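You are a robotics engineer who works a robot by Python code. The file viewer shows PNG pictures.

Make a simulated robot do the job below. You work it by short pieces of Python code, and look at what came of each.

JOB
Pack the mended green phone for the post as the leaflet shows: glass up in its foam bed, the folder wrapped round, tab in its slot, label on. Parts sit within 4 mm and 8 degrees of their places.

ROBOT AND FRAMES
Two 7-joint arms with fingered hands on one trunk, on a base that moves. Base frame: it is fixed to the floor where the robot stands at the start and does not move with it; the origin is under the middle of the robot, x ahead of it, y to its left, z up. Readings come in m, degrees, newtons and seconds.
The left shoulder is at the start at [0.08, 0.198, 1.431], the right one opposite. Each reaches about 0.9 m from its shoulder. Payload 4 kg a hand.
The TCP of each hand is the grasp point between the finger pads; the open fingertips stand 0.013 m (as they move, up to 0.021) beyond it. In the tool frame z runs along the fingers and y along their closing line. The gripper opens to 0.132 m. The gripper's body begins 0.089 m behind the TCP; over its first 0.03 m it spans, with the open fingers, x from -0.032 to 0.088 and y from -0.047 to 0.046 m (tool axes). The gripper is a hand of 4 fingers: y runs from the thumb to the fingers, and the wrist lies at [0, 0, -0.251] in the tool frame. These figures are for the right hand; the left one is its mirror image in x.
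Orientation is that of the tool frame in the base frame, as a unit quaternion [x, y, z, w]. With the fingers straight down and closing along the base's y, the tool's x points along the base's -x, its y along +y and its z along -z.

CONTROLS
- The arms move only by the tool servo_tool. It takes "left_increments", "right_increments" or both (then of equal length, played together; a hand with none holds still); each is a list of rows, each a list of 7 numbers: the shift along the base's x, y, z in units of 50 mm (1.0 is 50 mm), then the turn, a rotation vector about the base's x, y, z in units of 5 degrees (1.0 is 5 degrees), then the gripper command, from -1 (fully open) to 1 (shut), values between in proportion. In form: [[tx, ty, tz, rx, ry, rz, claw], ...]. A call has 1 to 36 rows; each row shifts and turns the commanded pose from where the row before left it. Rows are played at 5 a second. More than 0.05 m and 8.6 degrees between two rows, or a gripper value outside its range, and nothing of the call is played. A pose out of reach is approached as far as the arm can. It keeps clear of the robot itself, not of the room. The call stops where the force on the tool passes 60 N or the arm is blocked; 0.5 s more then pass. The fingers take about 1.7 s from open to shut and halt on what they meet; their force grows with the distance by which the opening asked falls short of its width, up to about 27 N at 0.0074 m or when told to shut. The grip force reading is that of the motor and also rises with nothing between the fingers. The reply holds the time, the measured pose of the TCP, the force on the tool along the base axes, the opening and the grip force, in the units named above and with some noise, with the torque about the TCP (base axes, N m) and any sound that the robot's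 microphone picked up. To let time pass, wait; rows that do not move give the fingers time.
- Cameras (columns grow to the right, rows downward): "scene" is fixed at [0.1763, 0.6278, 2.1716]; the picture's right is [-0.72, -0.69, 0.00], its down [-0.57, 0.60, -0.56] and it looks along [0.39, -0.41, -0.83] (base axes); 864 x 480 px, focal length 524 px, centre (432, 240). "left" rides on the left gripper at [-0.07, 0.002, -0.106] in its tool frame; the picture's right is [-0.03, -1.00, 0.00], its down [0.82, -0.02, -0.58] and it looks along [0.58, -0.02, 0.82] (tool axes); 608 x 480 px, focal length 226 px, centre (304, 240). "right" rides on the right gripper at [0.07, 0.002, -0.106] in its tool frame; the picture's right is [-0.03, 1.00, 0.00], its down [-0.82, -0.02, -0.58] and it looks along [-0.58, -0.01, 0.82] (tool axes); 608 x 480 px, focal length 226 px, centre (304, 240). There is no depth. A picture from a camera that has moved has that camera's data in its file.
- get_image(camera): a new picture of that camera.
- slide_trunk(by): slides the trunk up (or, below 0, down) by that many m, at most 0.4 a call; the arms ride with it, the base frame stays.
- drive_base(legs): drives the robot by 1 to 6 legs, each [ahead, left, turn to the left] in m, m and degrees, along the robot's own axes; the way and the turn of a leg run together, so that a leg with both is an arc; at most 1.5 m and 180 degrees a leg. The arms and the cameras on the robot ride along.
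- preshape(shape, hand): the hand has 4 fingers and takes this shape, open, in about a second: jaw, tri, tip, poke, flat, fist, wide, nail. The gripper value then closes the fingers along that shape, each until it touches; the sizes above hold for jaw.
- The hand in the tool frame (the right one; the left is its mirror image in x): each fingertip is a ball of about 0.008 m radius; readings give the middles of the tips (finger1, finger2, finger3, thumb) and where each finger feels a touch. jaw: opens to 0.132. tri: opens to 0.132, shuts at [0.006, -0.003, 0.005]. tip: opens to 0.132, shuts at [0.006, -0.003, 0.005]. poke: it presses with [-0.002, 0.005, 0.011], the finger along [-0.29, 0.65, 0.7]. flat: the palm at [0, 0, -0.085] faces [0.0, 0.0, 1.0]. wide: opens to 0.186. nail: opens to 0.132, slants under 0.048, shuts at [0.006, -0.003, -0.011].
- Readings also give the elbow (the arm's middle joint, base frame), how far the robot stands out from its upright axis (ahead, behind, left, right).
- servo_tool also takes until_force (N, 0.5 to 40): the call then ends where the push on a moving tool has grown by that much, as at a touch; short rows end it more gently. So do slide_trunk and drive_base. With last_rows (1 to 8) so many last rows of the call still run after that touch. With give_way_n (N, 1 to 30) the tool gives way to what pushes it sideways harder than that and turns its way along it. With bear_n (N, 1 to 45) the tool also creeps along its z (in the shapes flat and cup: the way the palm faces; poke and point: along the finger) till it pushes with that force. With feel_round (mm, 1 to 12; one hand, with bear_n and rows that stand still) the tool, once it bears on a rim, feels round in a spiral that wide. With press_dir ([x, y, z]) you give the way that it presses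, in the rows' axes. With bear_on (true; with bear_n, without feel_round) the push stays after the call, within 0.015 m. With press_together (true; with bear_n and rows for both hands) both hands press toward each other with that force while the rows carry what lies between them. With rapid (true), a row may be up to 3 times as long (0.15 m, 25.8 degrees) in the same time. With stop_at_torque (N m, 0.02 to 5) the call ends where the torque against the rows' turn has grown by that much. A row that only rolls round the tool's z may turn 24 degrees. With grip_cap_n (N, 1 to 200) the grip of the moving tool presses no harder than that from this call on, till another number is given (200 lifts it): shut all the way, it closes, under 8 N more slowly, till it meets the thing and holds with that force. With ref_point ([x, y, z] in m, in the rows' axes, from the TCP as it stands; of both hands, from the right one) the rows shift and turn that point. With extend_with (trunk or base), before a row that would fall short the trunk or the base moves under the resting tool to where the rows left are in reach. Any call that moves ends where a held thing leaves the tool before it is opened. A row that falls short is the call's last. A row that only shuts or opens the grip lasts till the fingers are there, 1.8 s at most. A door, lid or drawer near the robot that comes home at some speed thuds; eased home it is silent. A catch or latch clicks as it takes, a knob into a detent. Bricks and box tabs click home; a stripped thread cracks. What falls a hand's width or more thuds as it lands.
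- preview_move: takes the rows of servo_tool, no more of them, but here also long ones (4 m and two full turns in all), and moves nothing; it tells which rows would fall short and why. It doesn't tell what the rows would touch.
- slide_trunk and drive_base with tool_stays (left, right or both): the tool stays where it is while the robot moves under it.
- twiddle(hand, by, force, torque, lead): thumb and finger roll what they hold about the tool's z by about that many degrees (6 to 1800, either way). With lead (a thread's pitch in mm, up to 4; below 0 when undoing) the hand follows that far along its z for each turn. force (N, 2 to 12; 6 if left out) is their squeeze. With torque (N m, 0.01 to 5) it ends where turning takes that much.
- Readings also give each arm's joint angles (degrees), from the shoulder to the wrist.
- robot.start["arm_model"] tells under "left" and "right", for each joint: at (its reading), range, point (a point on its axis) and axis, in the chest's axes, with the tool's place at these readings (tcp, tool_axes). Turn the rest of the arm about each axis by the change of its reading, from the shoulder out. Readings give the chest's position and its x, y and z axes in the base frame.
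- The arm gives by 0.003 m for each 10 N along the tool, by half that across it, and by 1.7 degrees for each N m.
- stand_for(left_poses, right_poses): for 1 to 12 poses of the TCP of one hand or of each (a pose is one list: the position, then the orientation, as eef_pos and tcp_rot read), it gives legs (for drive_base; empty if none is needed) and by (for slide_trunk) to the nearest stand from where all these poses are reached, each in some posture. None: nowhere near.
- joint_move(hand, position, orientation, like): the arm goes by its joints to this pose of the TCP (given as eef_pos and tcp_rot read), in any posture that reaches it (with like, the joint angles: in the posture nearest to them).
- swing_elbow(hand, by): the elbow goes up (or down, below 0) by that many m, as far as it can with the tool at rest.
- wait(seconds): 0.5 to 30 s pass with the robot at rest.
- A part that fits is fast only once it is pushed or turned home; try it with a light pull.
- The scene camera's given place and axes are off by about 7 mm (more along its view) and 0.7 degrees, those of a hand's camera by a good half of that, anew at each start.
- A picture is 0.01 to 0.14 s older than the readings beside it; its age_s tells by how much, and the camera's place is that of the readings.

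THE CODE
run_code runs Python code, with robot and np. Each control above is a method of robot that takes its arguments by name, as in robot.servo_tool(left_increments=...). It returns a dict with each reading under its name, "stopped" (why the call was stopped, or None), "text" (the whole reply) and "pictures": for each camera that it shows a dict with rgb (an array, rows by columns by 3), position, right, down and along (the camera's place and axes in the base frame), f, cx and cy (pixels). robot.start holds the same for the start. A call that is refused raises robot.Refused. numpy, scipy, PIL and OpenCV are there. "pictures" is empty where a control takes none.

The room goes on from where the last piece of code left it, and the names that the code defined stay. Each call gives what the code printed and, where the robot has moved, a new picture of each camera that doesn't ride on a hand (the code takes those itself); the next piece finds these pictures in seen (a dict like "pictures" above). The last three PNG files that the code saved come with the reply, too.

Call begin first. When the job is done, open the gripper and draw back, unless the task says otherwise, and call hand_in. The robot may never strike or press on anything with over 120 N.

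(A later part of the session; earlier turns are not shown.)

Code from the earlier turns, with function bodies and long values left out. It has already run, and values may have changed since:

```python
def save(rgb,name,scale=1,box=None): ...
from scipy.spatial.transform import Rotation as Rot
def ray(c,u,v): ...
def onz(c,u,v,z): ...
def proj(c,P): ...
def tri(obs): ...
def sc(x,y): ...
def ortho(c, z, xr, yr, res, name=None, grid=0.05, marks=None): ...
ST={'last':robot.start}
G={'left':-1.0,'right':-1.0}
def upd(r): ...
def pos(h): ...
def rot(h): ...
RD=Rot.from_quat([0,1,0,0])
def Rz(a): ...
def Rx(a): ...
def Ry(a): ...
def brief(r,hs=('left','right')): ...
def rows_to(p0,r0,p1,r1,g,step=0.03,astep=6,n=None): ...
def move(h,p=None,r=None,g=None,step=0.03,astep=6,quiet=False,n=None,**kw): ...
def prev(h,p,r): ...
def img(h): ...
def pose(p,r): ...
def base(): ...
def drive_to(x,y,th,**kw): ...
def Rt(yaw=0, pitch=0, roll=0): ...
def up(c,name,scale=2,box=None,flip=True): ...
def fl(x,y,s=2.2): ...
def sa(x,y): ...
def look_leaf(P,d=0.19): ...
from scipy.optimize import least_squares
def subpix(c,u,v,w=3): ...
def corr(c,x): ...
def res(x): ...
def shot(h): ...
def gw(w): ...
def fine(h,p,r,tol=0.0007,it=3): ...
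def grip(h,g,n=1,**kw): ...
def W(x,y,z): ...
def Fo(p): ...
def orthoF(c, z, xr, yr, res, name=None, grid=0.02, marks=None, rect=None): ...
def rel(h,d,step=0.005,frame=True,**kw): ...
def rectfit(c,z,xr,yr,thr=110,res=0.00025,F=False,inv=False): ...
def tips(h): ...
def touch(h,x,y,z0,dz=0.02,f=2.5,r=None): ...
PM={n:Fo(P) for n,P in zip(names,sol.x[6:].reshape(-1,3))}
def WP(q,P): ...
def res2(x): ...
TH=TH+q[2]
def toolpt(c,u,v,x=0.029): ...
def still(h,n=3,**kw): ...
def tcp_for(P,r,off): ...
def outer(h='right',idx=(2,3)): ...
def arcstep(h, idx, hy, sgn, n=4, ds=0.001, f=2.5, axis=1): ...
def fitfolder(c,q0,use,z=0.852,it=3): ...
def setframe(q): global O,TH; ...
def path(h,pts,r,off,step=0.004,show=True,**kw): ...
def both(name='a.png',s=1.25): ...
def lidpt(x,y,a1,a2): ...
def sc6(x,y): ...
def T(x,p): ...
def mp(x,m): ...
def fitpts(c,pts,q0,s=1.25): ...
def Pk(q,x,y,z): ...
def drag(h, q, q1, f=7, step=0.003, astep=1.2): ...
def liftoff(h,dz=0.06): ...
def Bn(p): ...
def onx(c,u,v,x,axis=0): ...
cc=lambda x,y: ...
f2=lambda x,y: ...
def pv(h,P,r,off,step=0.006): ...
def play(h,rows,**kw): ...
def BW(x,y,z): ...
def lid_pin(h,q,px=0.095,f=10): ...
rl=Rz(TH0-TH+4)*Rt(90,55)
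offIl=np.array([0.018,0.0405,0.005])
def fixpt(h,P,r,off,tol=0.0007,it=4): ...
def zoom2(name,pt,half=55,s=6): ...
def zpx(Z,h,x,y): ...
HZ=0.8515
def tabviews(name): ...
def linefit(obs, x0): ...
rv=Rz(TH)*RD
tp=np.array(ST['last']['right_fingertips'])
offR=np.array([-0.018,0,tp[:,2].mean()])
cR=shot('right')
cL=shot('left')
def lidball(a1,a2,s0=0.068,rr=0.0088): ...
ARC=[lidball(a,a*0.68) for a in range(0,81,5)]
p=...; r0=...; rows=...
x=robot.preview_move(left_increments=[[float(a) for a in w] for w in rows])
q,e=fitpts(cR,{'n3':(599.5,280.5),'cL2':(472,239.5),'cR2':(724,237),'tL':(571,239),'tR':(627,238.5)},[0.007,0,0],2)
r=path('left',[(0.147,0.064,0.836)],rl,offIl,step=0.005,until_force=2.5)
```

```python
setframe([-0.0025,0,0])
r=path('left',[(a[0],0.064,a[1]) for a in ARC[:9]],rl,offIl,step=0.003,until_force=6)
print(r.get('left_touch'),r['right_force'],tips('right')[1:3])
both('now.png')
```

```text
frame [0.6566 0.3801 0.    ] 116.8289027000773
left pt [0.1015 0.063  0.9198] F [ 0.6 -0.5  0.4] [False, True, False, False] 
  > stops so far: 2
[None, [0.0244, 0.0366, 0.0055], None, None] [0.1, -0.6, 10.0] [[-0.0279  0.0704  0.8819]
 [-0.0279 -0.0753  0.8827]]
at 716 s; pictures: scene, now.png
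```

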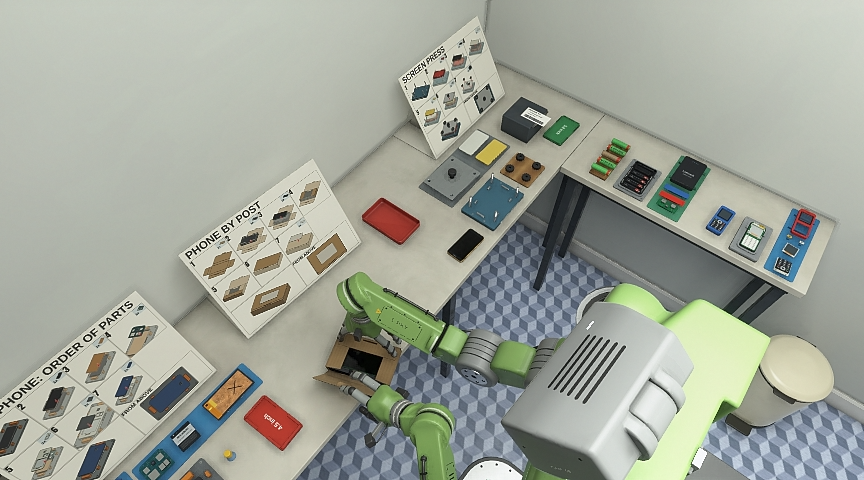

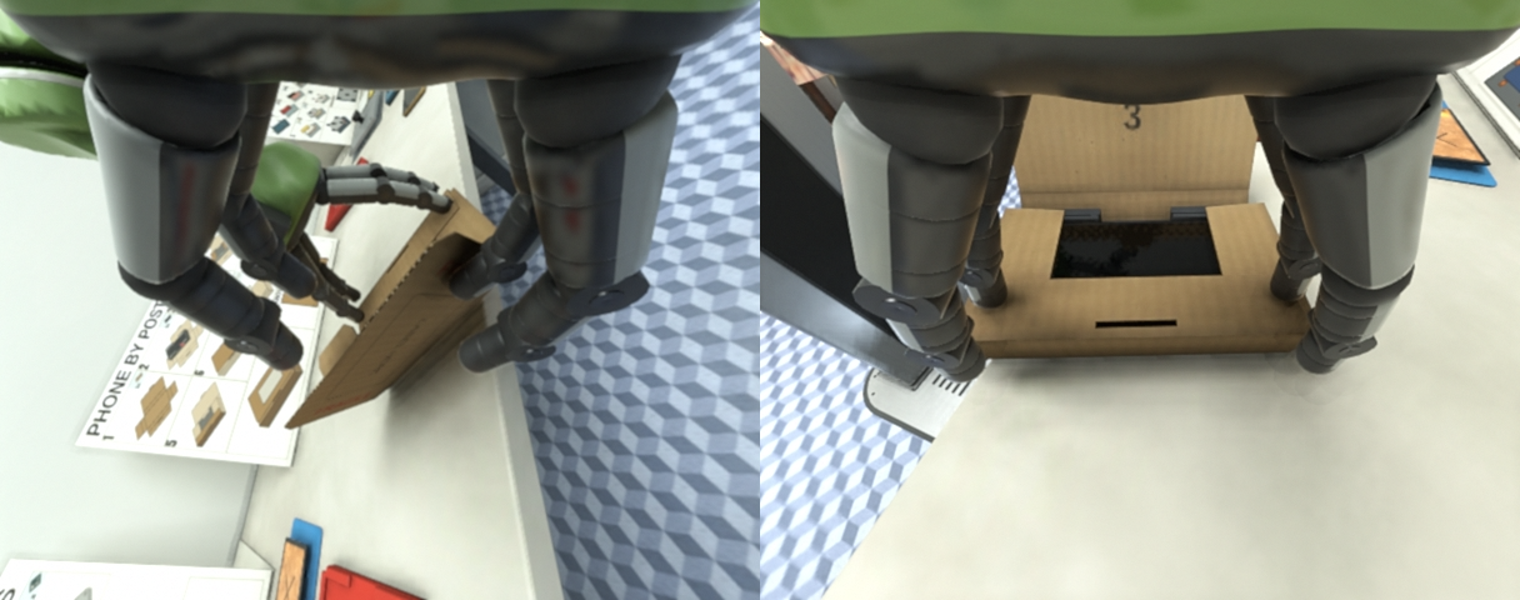

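```python
rows=[];p=pos('left');r0=rot('left')
for i,a in enumerate(ARC[9:15]):
    r1=Rz(-2.2*(i+1))*rl
    q=tcp_for(W(a[0],0.064,a[1]),r1,offIl); rows+=rows_to(p,r0,q,r1,G['left'],0.003,4); p=q;r0=r1
rl2=r1
r=play('left',rows,until_force=5); brief(r)
print(tips('left'),r.get('left_touch'),tips('right')[1:3])
both('now.png')
```

```text
left [0.5998 0.4072 0.9635] rpy [-54.8  -0.   86.1] F [0.2, 1.8, -0.1] w 0.0652 gf 0.1
right [0.6795 0.3399 0.8873] rpy [  0.2  -0.3 117.2] F [-0.2, 0.3, 10.9] w 0.1309 gf 0.1
  > left joints allow a turn about the tool's z of: [190.0, -160.0]
  > stops so far: 2
[[0.0745 0.0449 0.9275]
 [0.0434 0.0634 0.927 ]
 [0.0198 0.0239 0.9932]
 [0.0508 0.0048 0.9938]] [None, [0.0226, 0.0424, 0.0156], None, None] [[-0.0282  0.0712  0.8829]
 [-0.0281 -0.0751  0.8826]]
at 721 s; pictures: scene, now.png
```

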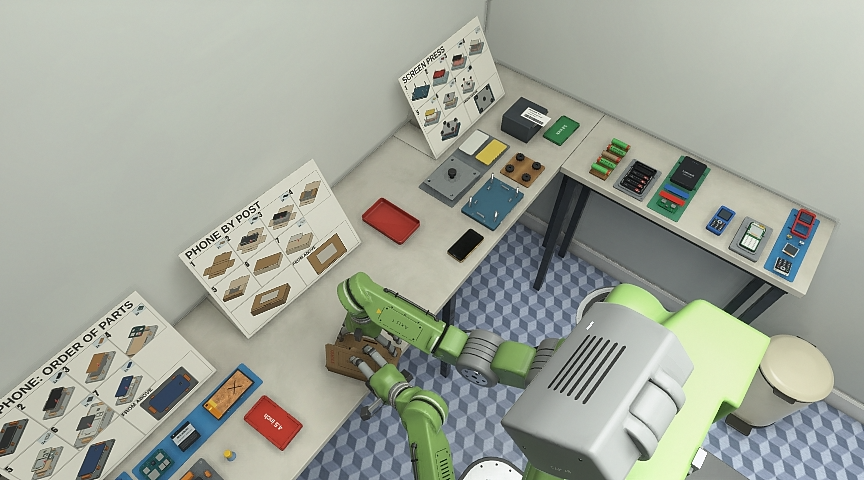

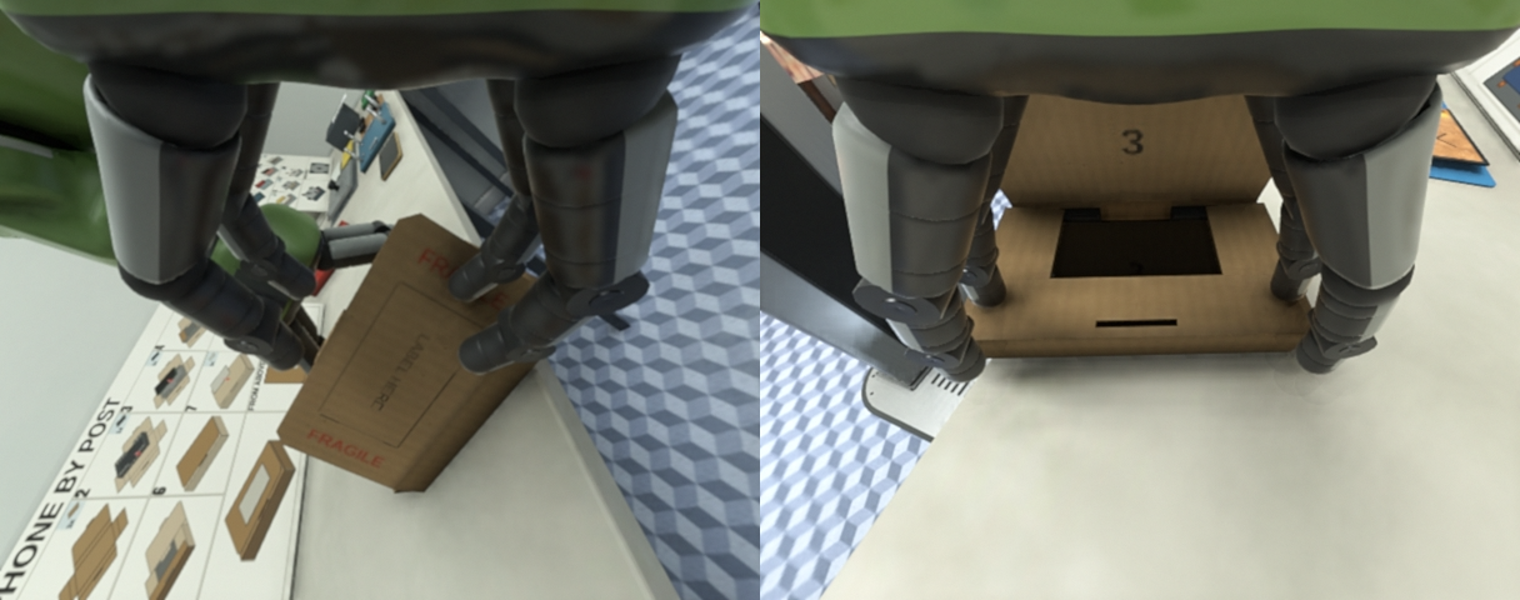

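```python
r=path('left',[(0.036,0.064,0.925)],rl2,offIl,step=0.003,until_force=4)
r=path('left',[(0.053,0.064,0.931),(0.075,0.064,0.933),(0.10,0.064,0.933),(0.13,0.07,0.94)],rl2,offIl,step=0.005)
still('left',2)
cL=shot('left'); cR=shot('right')
up(cL,'l.png',2)
```

```text
left pt [0.0356 0.0655 0.9249] F [0.7 1.4 0.4] [False, True, False, False] 
  > stops so far: 2
left pt [0.1281 0.069  0.9413] F [-0.4 -0.6  0.3] [] 
  > stops so far: 2
at 727 s; pictures: scene, l.png
```

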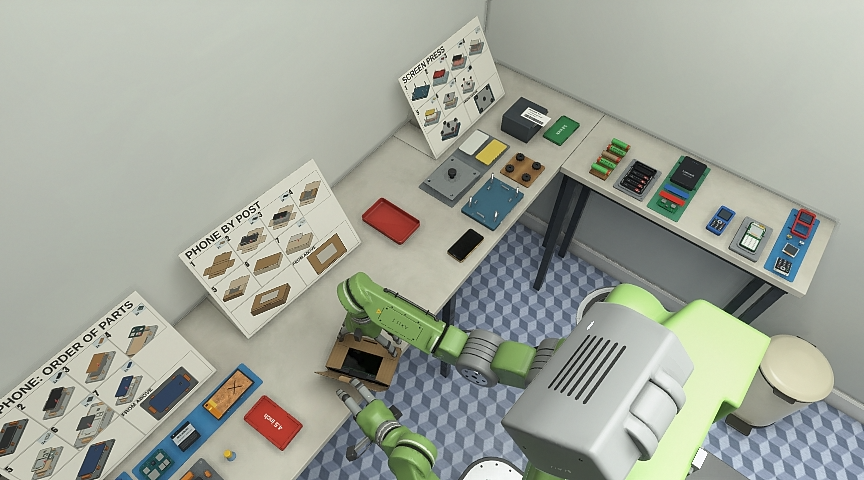

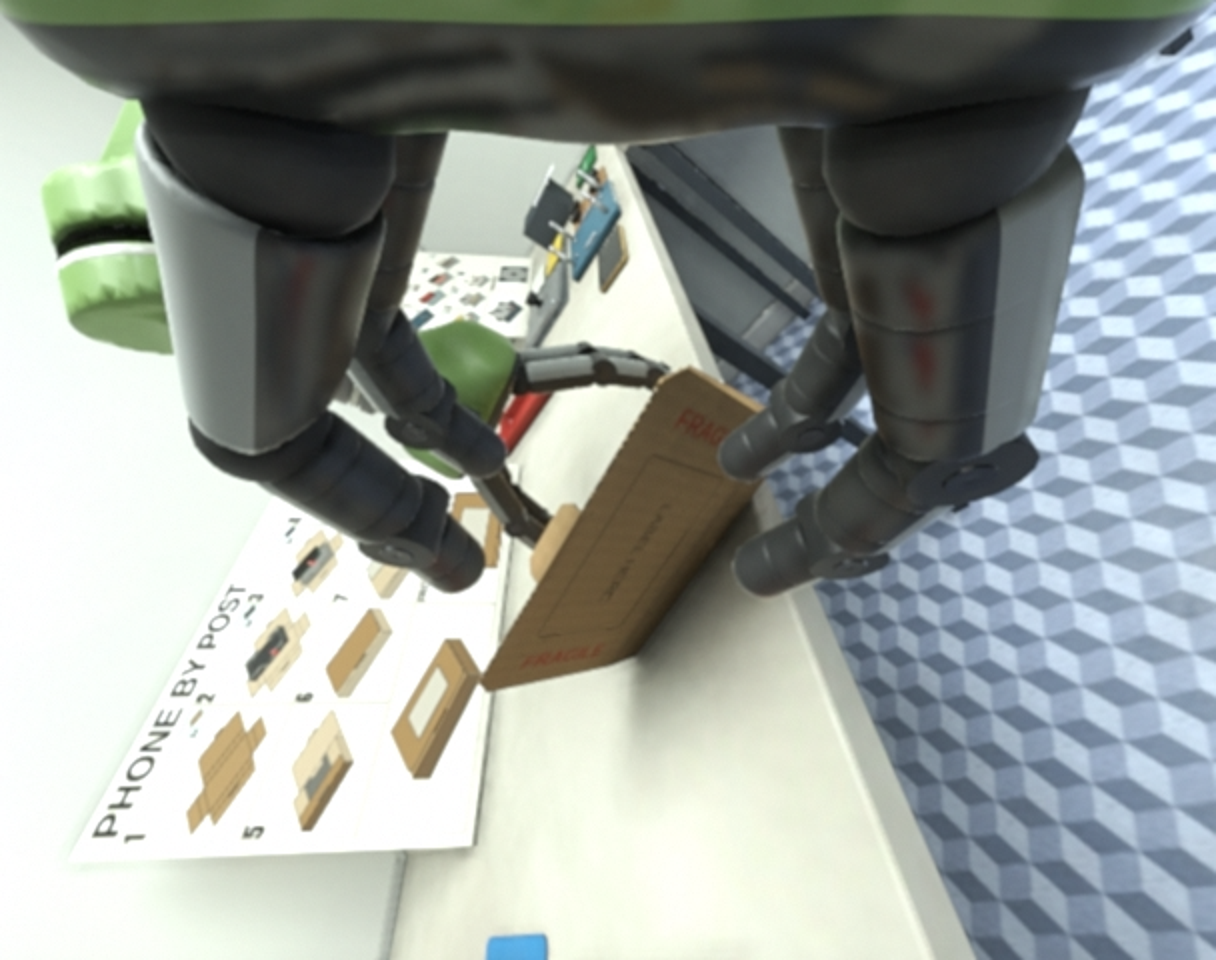

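```python
print(onx(cL,*f2(481,682),-0.0755,1),onx(cL,*f2(491,690),-0.0832,1),onx(cL,*f2(637,655),-0.0832,1),onx(cL,*f2(664,378),0.0755,1),onx(cL,*f2(692,368),0.0832,1))
print(Fo(pos('right')))
rel('right',[0,0,0.005],step=0.0012)
c0=Fo(pos('right')+rot('right').apply(offR))
path('right',[(c0[0]-0.002,c0[1],0.893),(c0[0]-0.007,c0[1],0.899),(c0[0]-0.013,c0[1],0.904),(c0[0]-0.021,c0[1],0.910),(c0[0]-0.03,c0[1],0.925)],rv,offR,step=0.002)
path('right',[(c0[0]-0.035,c0[1],0.97)],rv,offR,step=0.012)
cR=shot('right'); up(cR,'r.png',2)
cL=shot('left'); up(cL,'l.png',2)
```

```text
[ 0.0952 -0.0755  0.9603] [ 0.0919 -0.0832  0.9519] [ 0.0488 -0.0832  0.8479] [0.0386 0.0755 0.9317] [0.2195 0.0832 1.0258]
[-0.0461 -0.0025  0.8874]
right Fo [-0.0466 -0.0008  0.8894] F [0.0, -0.9, 2.9] 
right pt [-0.0594 -0.0024  0.9245] F [-0.2  0.3 -0.2] [] 
  > stops so far: 2
right pt [-0.0636 -0.0004  0.9694] F [-0.7 -0.3 -0.4] [] 
  > stops so far: 2
at 736 s; pictures: scene, r.png, l.png
```

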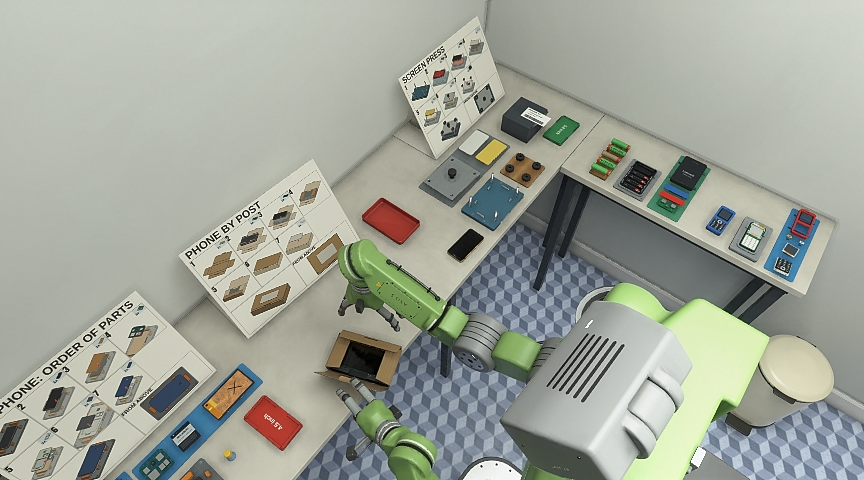

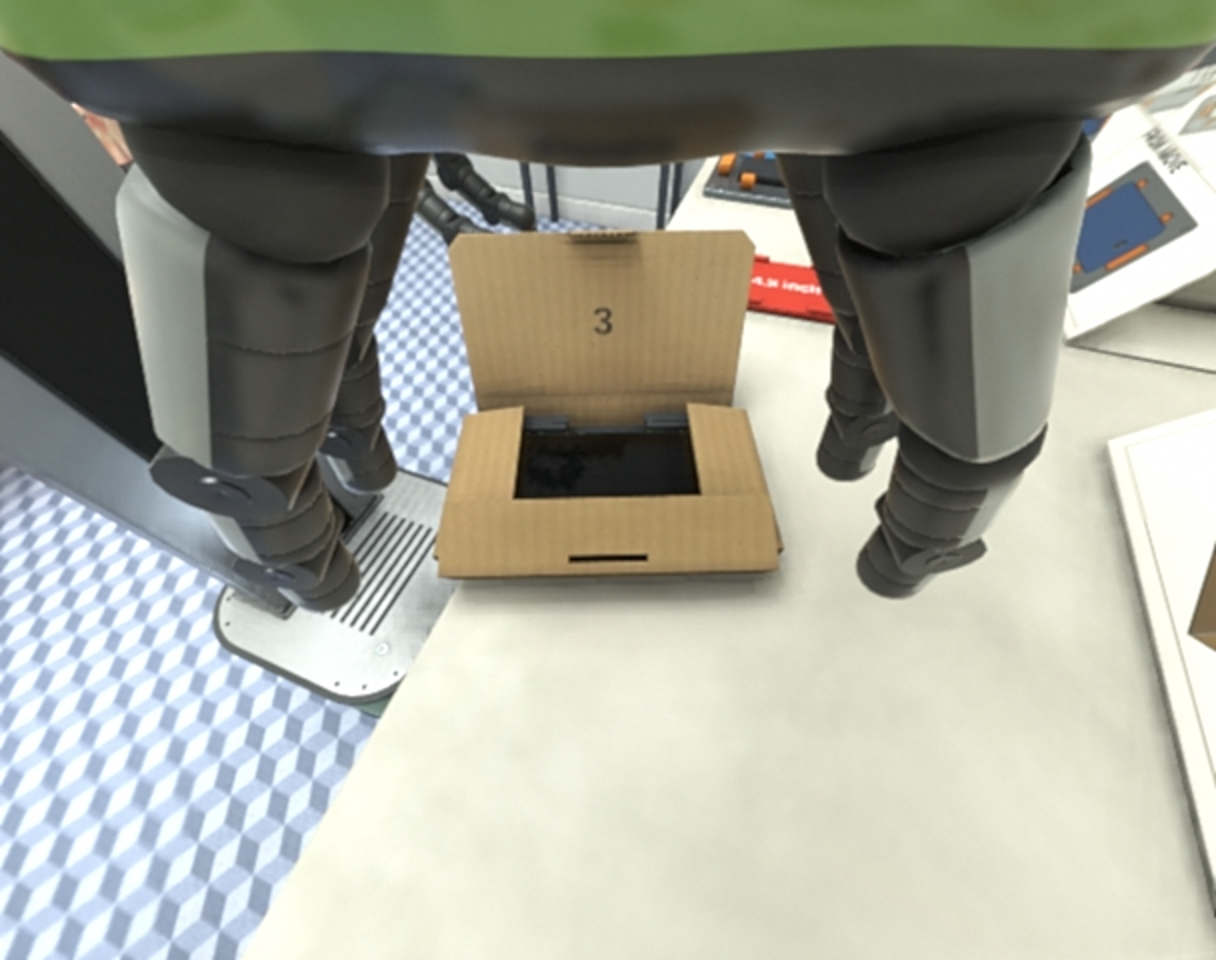

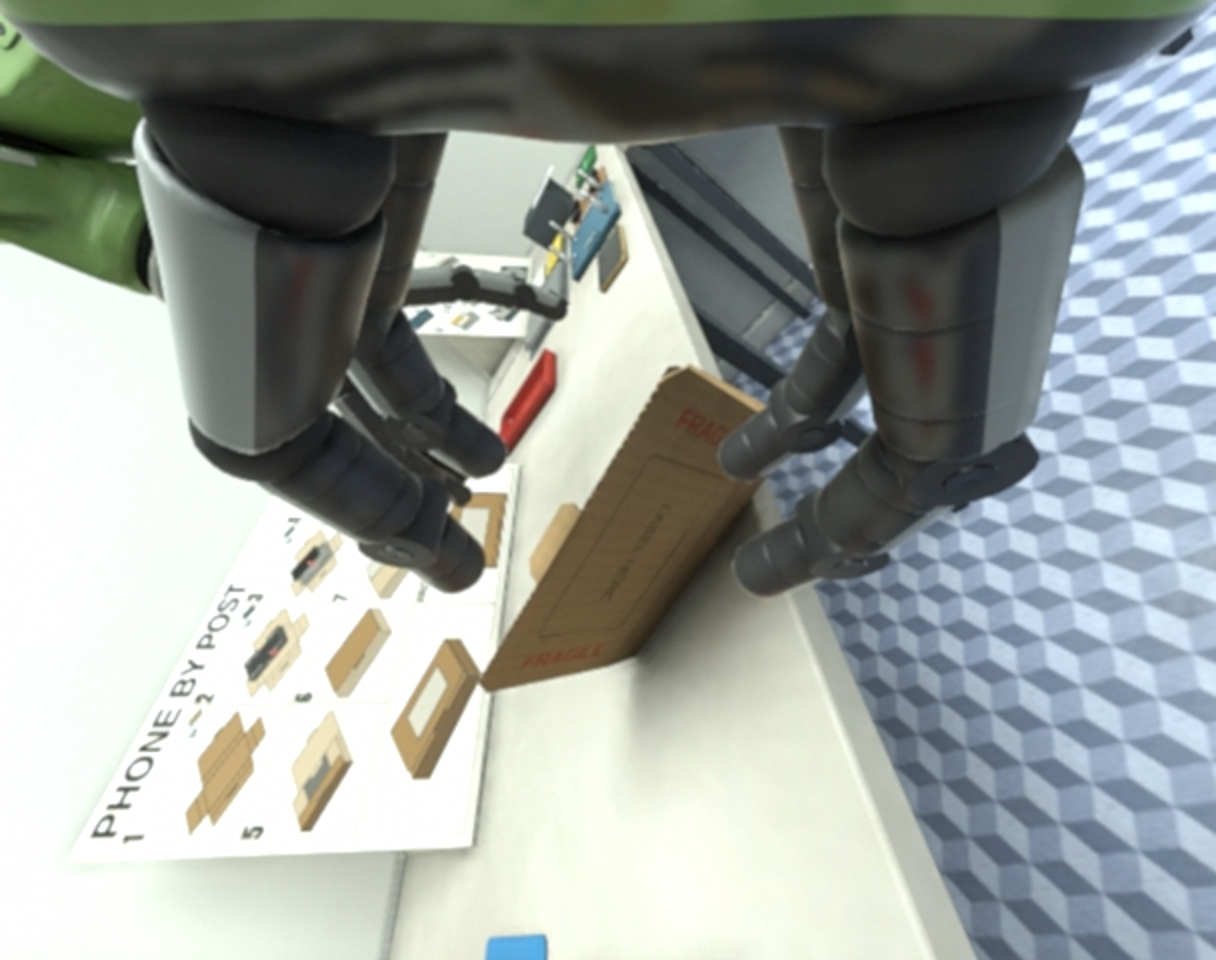

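```python
def prevr(h,poses,step=0.04):
    rows=[];p=pos(h);r0=rot(h)
    for P,r in poses:
        rows+=rows_to(p,r0,P,r,G[h],step,8); p=np.array(P);r0=r
    x=robot.preview_move(**{h+'_increments':[[float(a) for a in w] for w in rows[:36]]}); print(len(rows),x['text'].split('\n')[0][:500]); return rows
rL=Rz(TH-90)*RD
rP=Rz(TH-90)*Ry(-60)*RD
print(Fo(pos('left')))
rel('left',[0.01,0,0.05],step=0.02)
prevr('left',[(W(0.12,0,1.01),rL)])
prevr('right',[(W(-0.08,0.11,0.98),rv),(W(-0.05,0.16,0.95),rP),(W(0.025,0.15,0.92),rP),(W(0.025,0.069,0.885),rP)])
```

```text
[0.135  0.0431 0.9763]
left Fo [0.1453 0.0439 1.0251] F [1.3, 0.4, 0.3] 
10 every row is in reach
23 right hand would fall short: row 12, 13, 14, 15, 16, 17, 19, 21, 22, 23 (row 12: joint 5 at its end (1 is at the shoulder); short by 0.005 m and 7.0 degrees; another posture of the arm reaches the last pose; with extend_with the robot looks for a place from which the rows are in reach)
at 737 s; pictures: scene
```

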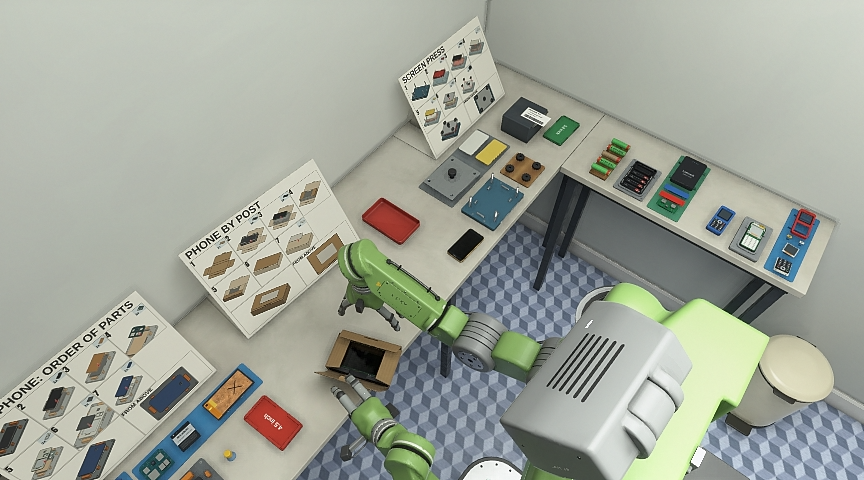

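```python
L=ST['last']
print([k for k in L.keys()])
print(L['right_joints'] if 'right_joints' in L else '', L.get('left_joints'))
am=robot.start['arm_model']
print(am['right'])
print([l for l in L['text'].split('\n') if 'chest' in l or 'trunk' in l or 'joint' in l])
for p in (35,40,45,50,55,60):
    rP=Rz(TH-90)*Ry(-p)*RD
    print(p,end=' ')
    prevr('right',[(W(-0.08,0.10,0.98),rv),(W(-0.05,0.13,0.96),rP),(W(0.025,0.12,0.93),rP),(W(0.0,0.069,0.885),rP)])
```

```text
['stopped', 'text', 't', 'left_eef_pos', 'left_tcp_rot', 'left_force', 'left_moment', 'left_grip_width', 'left_grip_force', 'left_shape', 'left_fingertips', 'left_joint angles', 'left_elbow', 'right_eef_pos', 'right_tcp_rot', 'right_force', 'right_moment', 'right_grip_width', 'right_grip_force', 'right_shape', 'right_fingertips', 'right_joint angles', 'right_elbow', "left joints allow a turn about the tool's z of", 'trunk travel left (down, up)', 'robot x, y, heading', 'stands out', 'chest position', 'chest axes', 'stops so far', 'pictures']
 None
{'at': [-7.78, -54.81, 90.14, 82.72, 105.82, 163.87, 23.59], 'range': [[-107.0, 107.0], [-66.0, 124.0], [-26.0, 95.0], [2.0, 147.0], [-164.0, 164.0], [-164.0, 164.0], [-172.0, 172.0]], 'point': [[0.0789, -0.1976, 0.1002], [0.079, -0.1976, 0.0002], [-0.057, -0.2161, -0.0967], [0.0685, -0.199, -0.2128], [0.1706, -0.1851, -0.1986], [0.352, -0.1603, -0.1009], [0.352, -0.1603, -0.1709]], 'axis': [[0.0007, 0.0, -1.0], [0.1353, -0.9908, 0.0001], [0.1353, -0.9908, 0.0001], [0.1353, -0.9908, 0.0001], [0.8742, 0.1194, 0.4707], [0.7939, 0.3466, -0.4996], [0.0007, 0.0, -1.0]], 'slides': [False, False, False, False, False, False, False], 'tcp': [0.3522, -0.1603, -0.3523], 'tool_axes': [[-1.0, 0.0, -0.0007], [0.0, 1.0, 0.0], [0.0007, 0.0, -1.0]]}
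['left_joint angles: [-29.1, -38.3, 31.2, 126.2, 140.2, 79.0, -3.3]', 'right_joint angles: [-8.1, 15.3, 45.1, 52.4, 119.5, 148.2, -74.4]', "left joints allow a turn about the tool's z of: [180.0, -180.0]", 'trunk travel left (down, up): [-0.766, 0.074]', 'chest position: [0.1073, 0.3828, 1.3558]', 'chest axes: [[0.9961, 0.0887, -0.0017], [-0.0887, 0.9961, -0.0001], [0.0017, 0.0003, 1.0]]']
35 20 every row is in reach
40 21 every row is in reach
45 21 right hand would fall short: row 14, 15, 16, 20, 21 (row 14: joint 5 at its end (1 is at the shoulder); short by 0.003 m and 6.0 degrees; another posture of the arm reaches the last pose; with extend_with the robot looks for a place from which the rows are in reach)
50 21 right hand would fall short: row 13, 14, 15, 16, 20, 21 (row 13: joint 5 at its end (1 is at the shoulder); short by 0.003 m and 7.0 degrees; another posture of the arm reaches the last pose; with extend_with the robot looks for a place from which the rows are in reach)
55 21 right hand would fall short: row 12, 13, 14, 15, 16, 17, 19, 20, 21 (row 12: joint 5 at its end (1 is at the shoulder); short by 0.004 m and 7.0 degrees; another posture of the arm reaches the last pose; with extend_with the robot looks for a place from which the rows are in reach)
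60 22 right hand would fall short: row 12, 13, 14, 15, 16, 17, 18, 19, 20, 21, 22 (row 12: joint 5 at its end (1 is at the shoulder); short by 0.003 m and 7.0 degrees; another posture of the arm reaches the last pose; with extend_with the robot looks for a place from which the rows are in reach)
at 737 s; pictures: scene
```

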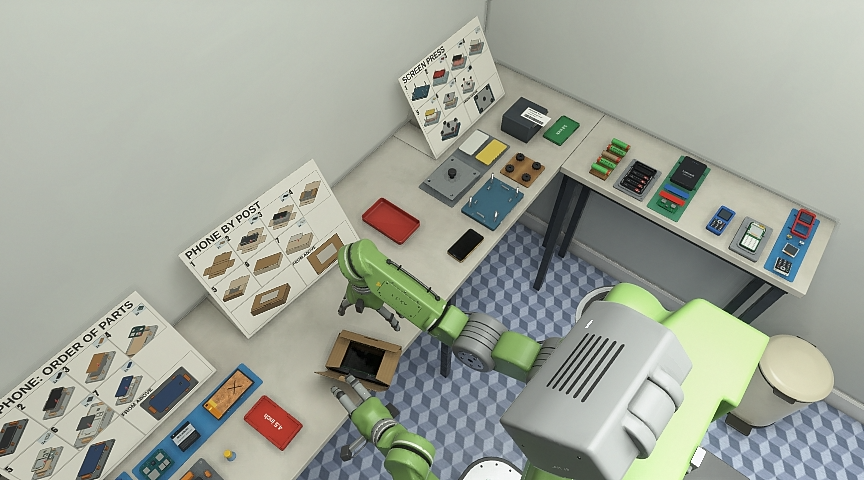

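```python
def FK(h,q):
    m=am[h]; Rr=Rot.identity(); t=np.zeros(3); pts=[]
    for i in range(7):
        a=np.array(m['axis'][i]);a=a/np.linalg.norm(a); p=np.array(m['point'][i])
        pts.append(Rr.apply(p)+t)
        Ri=Rot.from_rotvec(a*np.radians(q[i]-m['at'][i]))
        t=Rr.apply(p-Ri.apply(p))+t; Rr=Rr*Ri
    return Rr.apply(m['tcp'])+t, Rr*Rot.from_matrix(np.array(m['tool_axes']).T), pts
def chest():
    L=ST['last']; return np.array(L['chest position']),Rot.from_matrix(np.array(L['chest axes']).T)
def IK(h,P,r,q0,C=None):
    cp,cr=chest() if C is None else C
    Pl=cr.inv().apply(np.array(P)-cp); rl_=cr.inv()*r
    lo,hi=np.array(am[h]['range']).T
    def f(q):
        p,R_,_=FK(h,q)
        return np.concatenate([(p-Pl)*100,(R_*rl_.inv()).as_rotvec()*20,0.002*(q-np.array(q0))*0.3])
    s=least_squares(f,np.clip(q0,lo+1,hi-1),bounds=(lo,hi))
    return s.x.round(0),float(np.linalg.norm(s.fun[:6]).round(2))
L=ST['last']; qr=np.array(L['right_joint angles']); ql=np.array(L['left_joint angles'])
cp,cr=chest(); p,R_,_=FK('right',qr); print(cp+cr.apply(p),pos('right'),np.degrees(((cr*R_)*rot('right').inv()).magnitude()))
for dy in(0,-0.06,-0.12):
  for dx in (0,-0.06):
    C=(cp+[dx,dy,0],cr); q=qr
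    for p in(0,20,40,50,60):
        q,e=IK('right',W(0,0.069,0.885),Rz(TH-90)*Ry(-p)*RD,q,C)
        if p>=40: print(dx,dy,p,q,e)
```

```text
[0.6934 0.3072 0.9754] [0.6949 0.3061 0.9751] 0.13504225948202828
0 0 40 [-13. -20.  13. 113. 163.  79.  59.] 0.0
0 0 50 [-17. -13. -12. 126. 164.  62.  70.] 1.24
0 0 60 [-20. -17. -12. 123. 164.  39.  84.] 1.95
-0.06 0 40 [-10.   3. -12. 117. 164.  82.  55.] 0.13
-0.06 0 50 [-14.  -2. -12. 118. 164.  65.  66.] 1.78
-0.06 0 60 [-17.  -8. -12. 116. 164.  43.  80.] 2.75
0 -0.06 40 [-25. -16.  14. 108. 155.  79.  71.] 0.0
0 -0.06 50 [-25. -20.  10. 111. 161.  59.  79.] 0.0
0 -0.06 60 [-26. -22.   6. 110. 164.  39.  87.] 0.0
-0.06 -0.06 40 [-20.  -8.  17.  98. 159.  78.  66.] 0.0
-0.06 -0.06 50 [-20.   0. -12. 114. 164.  62.  72.] 0.23
-0.06 -0.06 60 [-22.  -4. -12. 112. 164.  42.  84.] 0.93
0 -0.12 40 [-34. -11.  15. 102. 149.  80.  80.] 0.0
0 -0.12 50 [-36. -15.  11. 104. 150.  62.  91.] 0.0
0 -0.12 60 [-37. -17.   7. 104. 147.  43. 104.] 0.0
-0.06 -0.12 40 [-28.  -3.  16.  92. 154.  77.  75.] 0.0
-0.06 -0.12 50 [-29.  -7.  13.  95. 157.  60.  83.] 0.0
-0.06 -0.12 60 [-30. -10.   9.  95. 158.  41.  93.] 0.0
at 737 s; pictures: none, as the robot has not moved
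```

```python
move('left',W(0.12,0,1.015),rL,g=gw(0.04),step=0.02)
r=upd(robot.drive_base(legs=[[0.0,-0.11,0]])); brief(r); print(r['robot x, y, heading'])
rP=Rz(TH-90)*Ry(-60)*RD
print(Fo(pos('left')),Fo(pos('right')))
prevr('right',[(W(-0.15,0.10,0.98),rv),(W(-0.08,0.16,0.95),rP),(W(0.025,0.15,0.92),rP),(W(0.025,0.069,0.885),rP),(W(0.0,0.069,0.885),rP)])
prevr('left',[(W(0.05,0,1.01),rL),(W(0.0,0,0.95),rL),(W(-0.048,0,0.892),rL)])
```

```text
left [0.6027 0.4882 1.0165] rpy [ 0.1 -0.  26.3] F [-1.3, -0.1, 0.1] w 0.0398 gf 0.1
  > left joints allow a turn about the tool's z of: [70.0, -290.0]
  > stops so far: 2
left [0.6128 0.3754 1.0152] rpy [ 0.2 -0.2 26.3] F [-0.2, 0.2, 1.0] w 0.0398 gf 0.0
right [0.7044 0.194  0.9755] rpy [  0.1  -0.4 117.3] F [0.5, 0.0, 0.0] w 0.1306 gf 0.2
  > stops so far: 2
[0.1154, 0.273, 4.9]
[0.0155 0.0412 1.0152] [-0.1877  0.0413  0.9755]
23 right hand would fall short: row 11, 12, 13, 14, 15, 16 (row 11: joint 5 at its end (1 is at the shoulder); short by 0.007 m and 8.0 degrees; another posture of the arm reaches the last pose; with extend_with the robot looks for a place from which the rows are in reach)
6 every row is in reach
at 743 s; pictures: scene
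```

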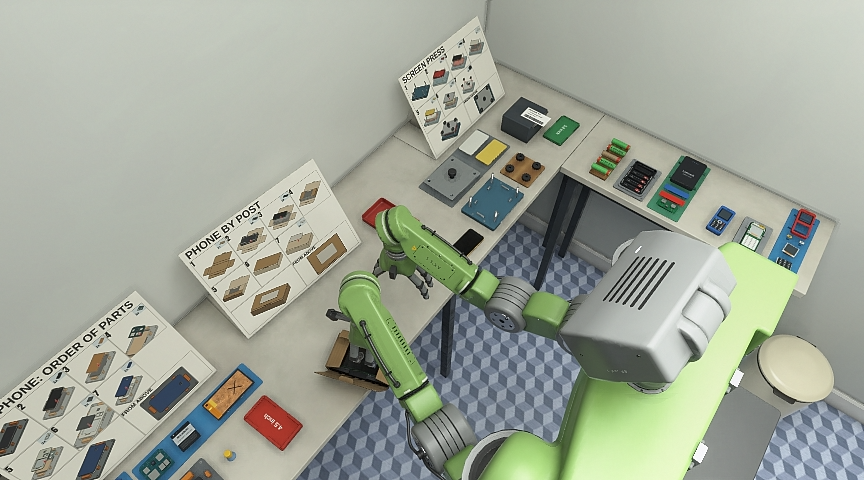

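```python
move('left',W(0.07,-0.02,1.015),rL,step=0.02,quiet=True)
rP30=Rz(TH-90)*Ry(-25)*RD
poses=[(W(-0.10,0.16,0.97),rP30),(W(-0.02,0.165,0.94),Rz(TH-90)*Ry(-42)*RD),(W(0.028,0.15,0.91),rP)]
G['right']=-1
rows=prevr('right',poses,step=0.02)
r=play('right',rows,until_force=8); brief(r)
print(r['left_elbow'],r['right_elbow'],r['right_joint angles'],tips('right'))
cL=shot('left');cR=shot('right'); up(cL,'l.png',2); up(cR,'r.png',2)
```

```text
20 every row is in reach
left [0.6422 0.4546 1.0175] rpy [ 0.1  0.2 26.7] F [0.3, 0.4, -0.7] w 0.0398 gf 0.0
right [0.5077 0.3361 0.9114] rpy [ -0.1 -59.8  26.9] F [-0.5, -0.4, -0.1] w 0.1853 gf 0.1
  > right joints allow a turn about the tool's z of: [50.0, -290.0]
  > stops so far: 2
[0.3447, 0.4701, 1.1897] [0.1472, -0.017, 1.051] [-52.1, -25.6, -3.2, 123.2, 128.1, 52.6, 121.3] [[ 0.1287  0.1725  0.9012]
 [ 0.1298  0.1548  0.933 ]
 [-0.0731  0.1544  0.9329]
 [-0.0724  0.1743  0.9024]]
at 757 s; pictures: scene, l.png, r.png
```

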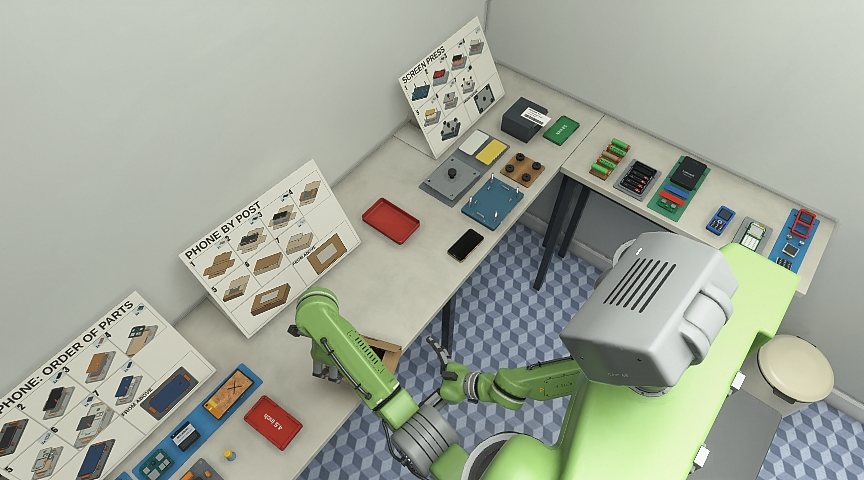

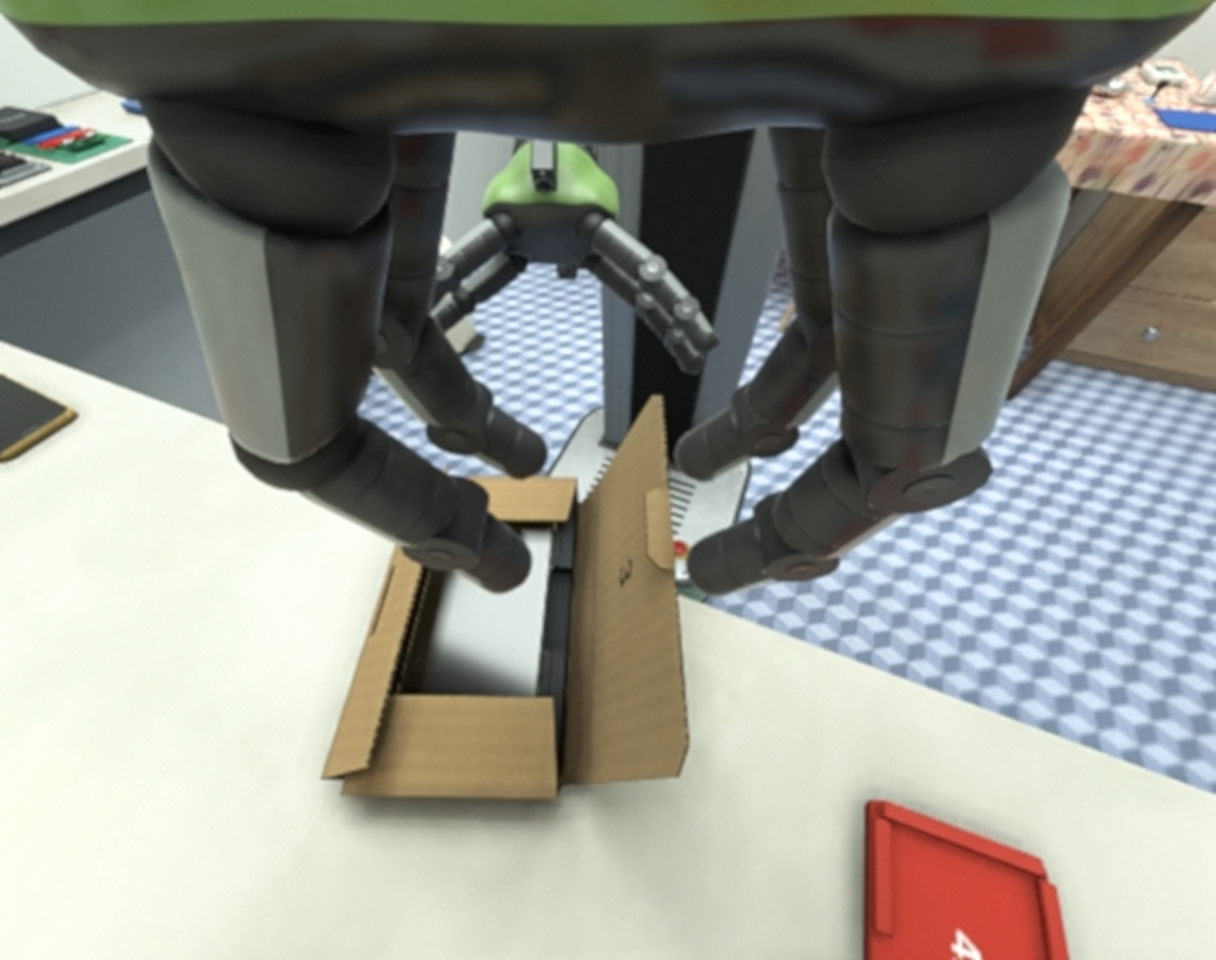

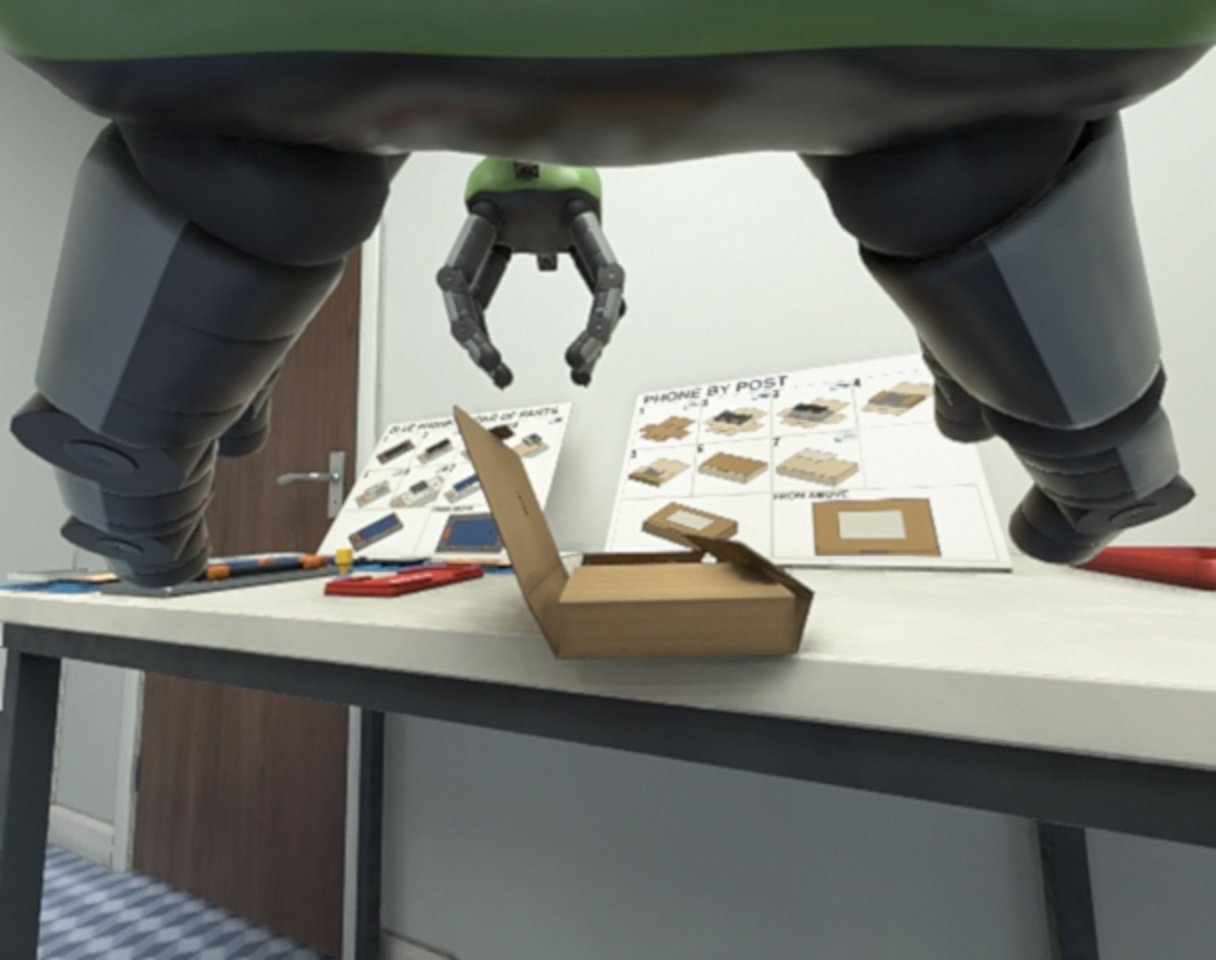

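```python
for n,p in dict(baseB=(560,658),baseF=(798,652),topF=(814,592),topB=(532,607),lid=(455,404),f2=(685,533)).items():
    print(n,onx(cR,*f2(*p),0.0835 if n not in('lid',) else 0.078,1), Fo(onz(cR,*f2(*p),0.851)) if 'base' in n else '')
for n,p,z in (('f2far',(322,778),0.877),('sideL',(343,796),0.874),('sideR',(557,797),0.874),('nearR',(576,478),0.874)):
    print(n,Fo(onz(cL,*f2(*p),z)))
```

```text
baseB [0.0495 0.0835 0.8503] [0.0493 0.0857 0.851 ]
baseF [-0.0498  0.0835  0.8502] [-0.0486  0.0863  0.851 ]
topF [-0.0581  0.0835  0.8746] 
topB [0.0609 0.0835 0.8713] 
lid [0.0954 0.078  0.9599] 
f2 [-0.0043  0.0835  0.9006] 
f2far [-0.0578 -0.0818  0.877 ]
sideL [-0.0473 -0.0884  0.874 ]
sideR [ 0.0492 -0.0876  0.874 ]
nearR [0.0483 0.0893 0.874 ]
at 757 s; pictures: none, as the robot has not moved
```

```python
gww=lambda w:1-2*w/0.186
move('right',W(0.028,0.105,0.888),rP,step=0.012,quiet=True)
r=move('right',W(0.028,0.064,0.887),rP,step=0.005,until_force=3)
print(tips('right'),r.get('right_touch'))
cR0=shot('right'); up(cR0,'r0.png',1.5)
if not r['stopped']:
    n=16; p0=pos('right'); p1=W(0.008,0.064,0.887)
    rows=[list((p1-p0)/n/0.05)+[0,0,0,gww(0.186+(0.132-0.186)*(i+1)/n)] for i in range(n)]
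    G['right']=gww(0.132)
    r=play('right',rows+[[0]*6+[G['right']]]); brief(r,('right',))
    print(tips('right'),r.get('right_touch'))
both('now.png')
```

```text
right [0.5879 0.3756 0.8881] rpy [  0.3 -60.3  26.7] F [0.3, 0.2, -0.3] w 0.1853 gf 0.1
  > right joints allow a turn about the tool's z of: [60.0, -280.0]
  > stops so far: 2
[[ 0.1277  0.0833  0.8781]
 [ 0.1288  0.0659  0.9101]
 [-0.0741  0.0649  0.9093]
 [-0.0734  0.0845  0.8786]] None
right [0.5957 0.3599 0.8861] rpy [  0.3 -60.1  26.7] F [-0.4, 0.2, -0.5] w 0.1312 gf 0.1
  > right joints allow a turn about the tool's z of: [60.0, -280.0]
  > stops so far: 2
[[ 0.083   0.0689  0.8676]
 [ 0.0842  0.0512  0.899 ]
 [-0.0645  0.0501  0.8991]
 [-0.0646  0.0677  0.868 ]] None
at 765 s; pictures: scene, r0.png, now.png
```

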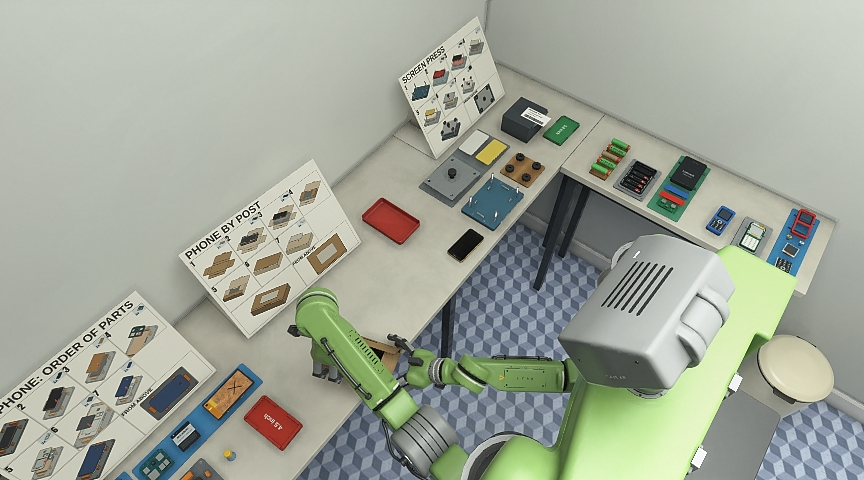

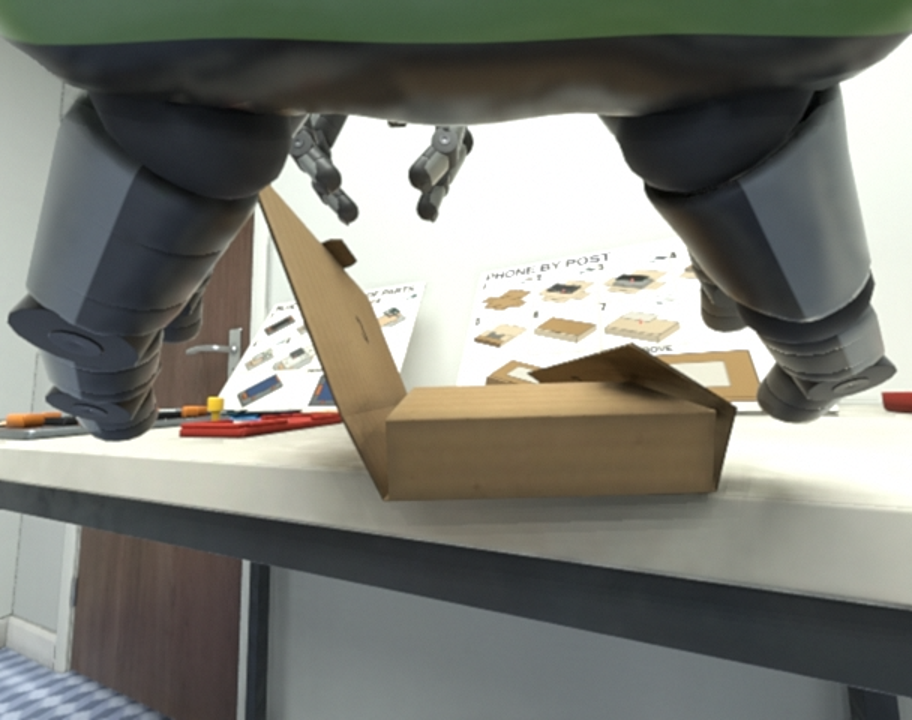

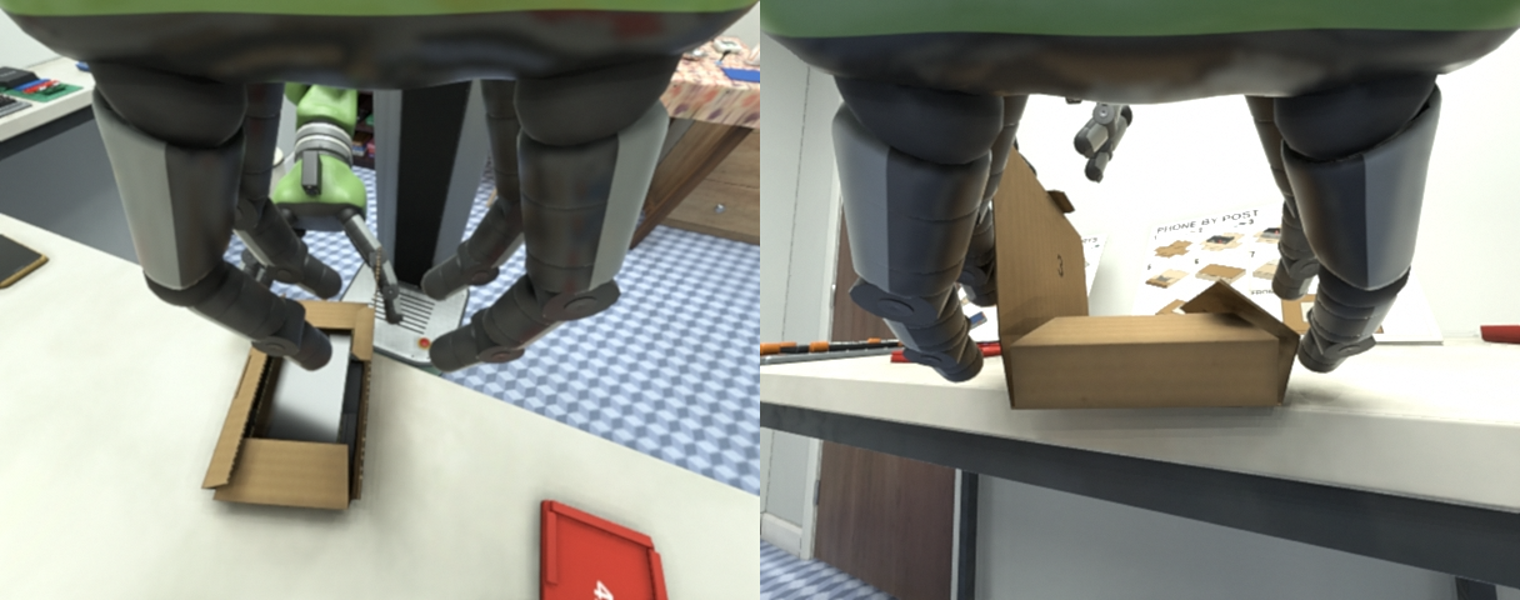

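```python
def closeto(w0,w1,P1,n):
    p0=pos('right'); p1=W(*P1)
    rows=[list((p1-p0)/n/0.05)+[0,0,0,gww(w0+(w1-w0)*(i+1)/n)] for i in range(n)]
    G['right']=gww(w1)
    r=play('right',rows+[[0]*6+[G['right']]]*2); brief(r,('right',))
    print(tips('right'),r.get('right_touch')); return r
r=closeto(0.132,0.110,(0.0,0.064,0.887),7)
both('a.png')
r=closeto(0.110,0.101,(0.0,0.064,0.887),3)
cL=shot('left');cR=shot('right'); up(cL,'l.png',2); up(cR,'r.png',2)
```

```text
right [0.5987 0.3503 0.8862] rpy [ -0.2 -60.1  27.1] F [0.3, -0.5, -0.6] w 0.0971 gf 1.3
  > right joints allow a turn about the tool's z of: [70.0, -270.0]
  > stops so far: 2
[[ 0.0577  0.0691  0.8678]
 [ 0.0555  0.0513  0.8983]
 [-0.0555  0.051   0.8996]
 [-0.0596  0.0701  0.8677]] [[0.0185, 0.0503, 0.005], None, None, [0.0177, -0.0519, 0.0028]]
right [0.6003 0.3515 0.8877] rpy [  0.  -60.1  27. ] F [0.8, -0.3, 0.2] w 0.0928 gf 1.8
  > right joints allow a turn about the tool's z of: [70.0, -270.0]
  > stops so far: 2
[[ 0.0569  0.0682  0.8693]
 [ 0.0537  0.0494  0.9005]
 [-0.0529  0.049   0.9006]
 [-0.056   0.0677  0.8689]] [[0.0183, 0.0498, 0.005], None, None, [0.0191, -0.0495, 0.0047]]
at 770 s; pictures: scene, a.png, l.png, r.png
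```

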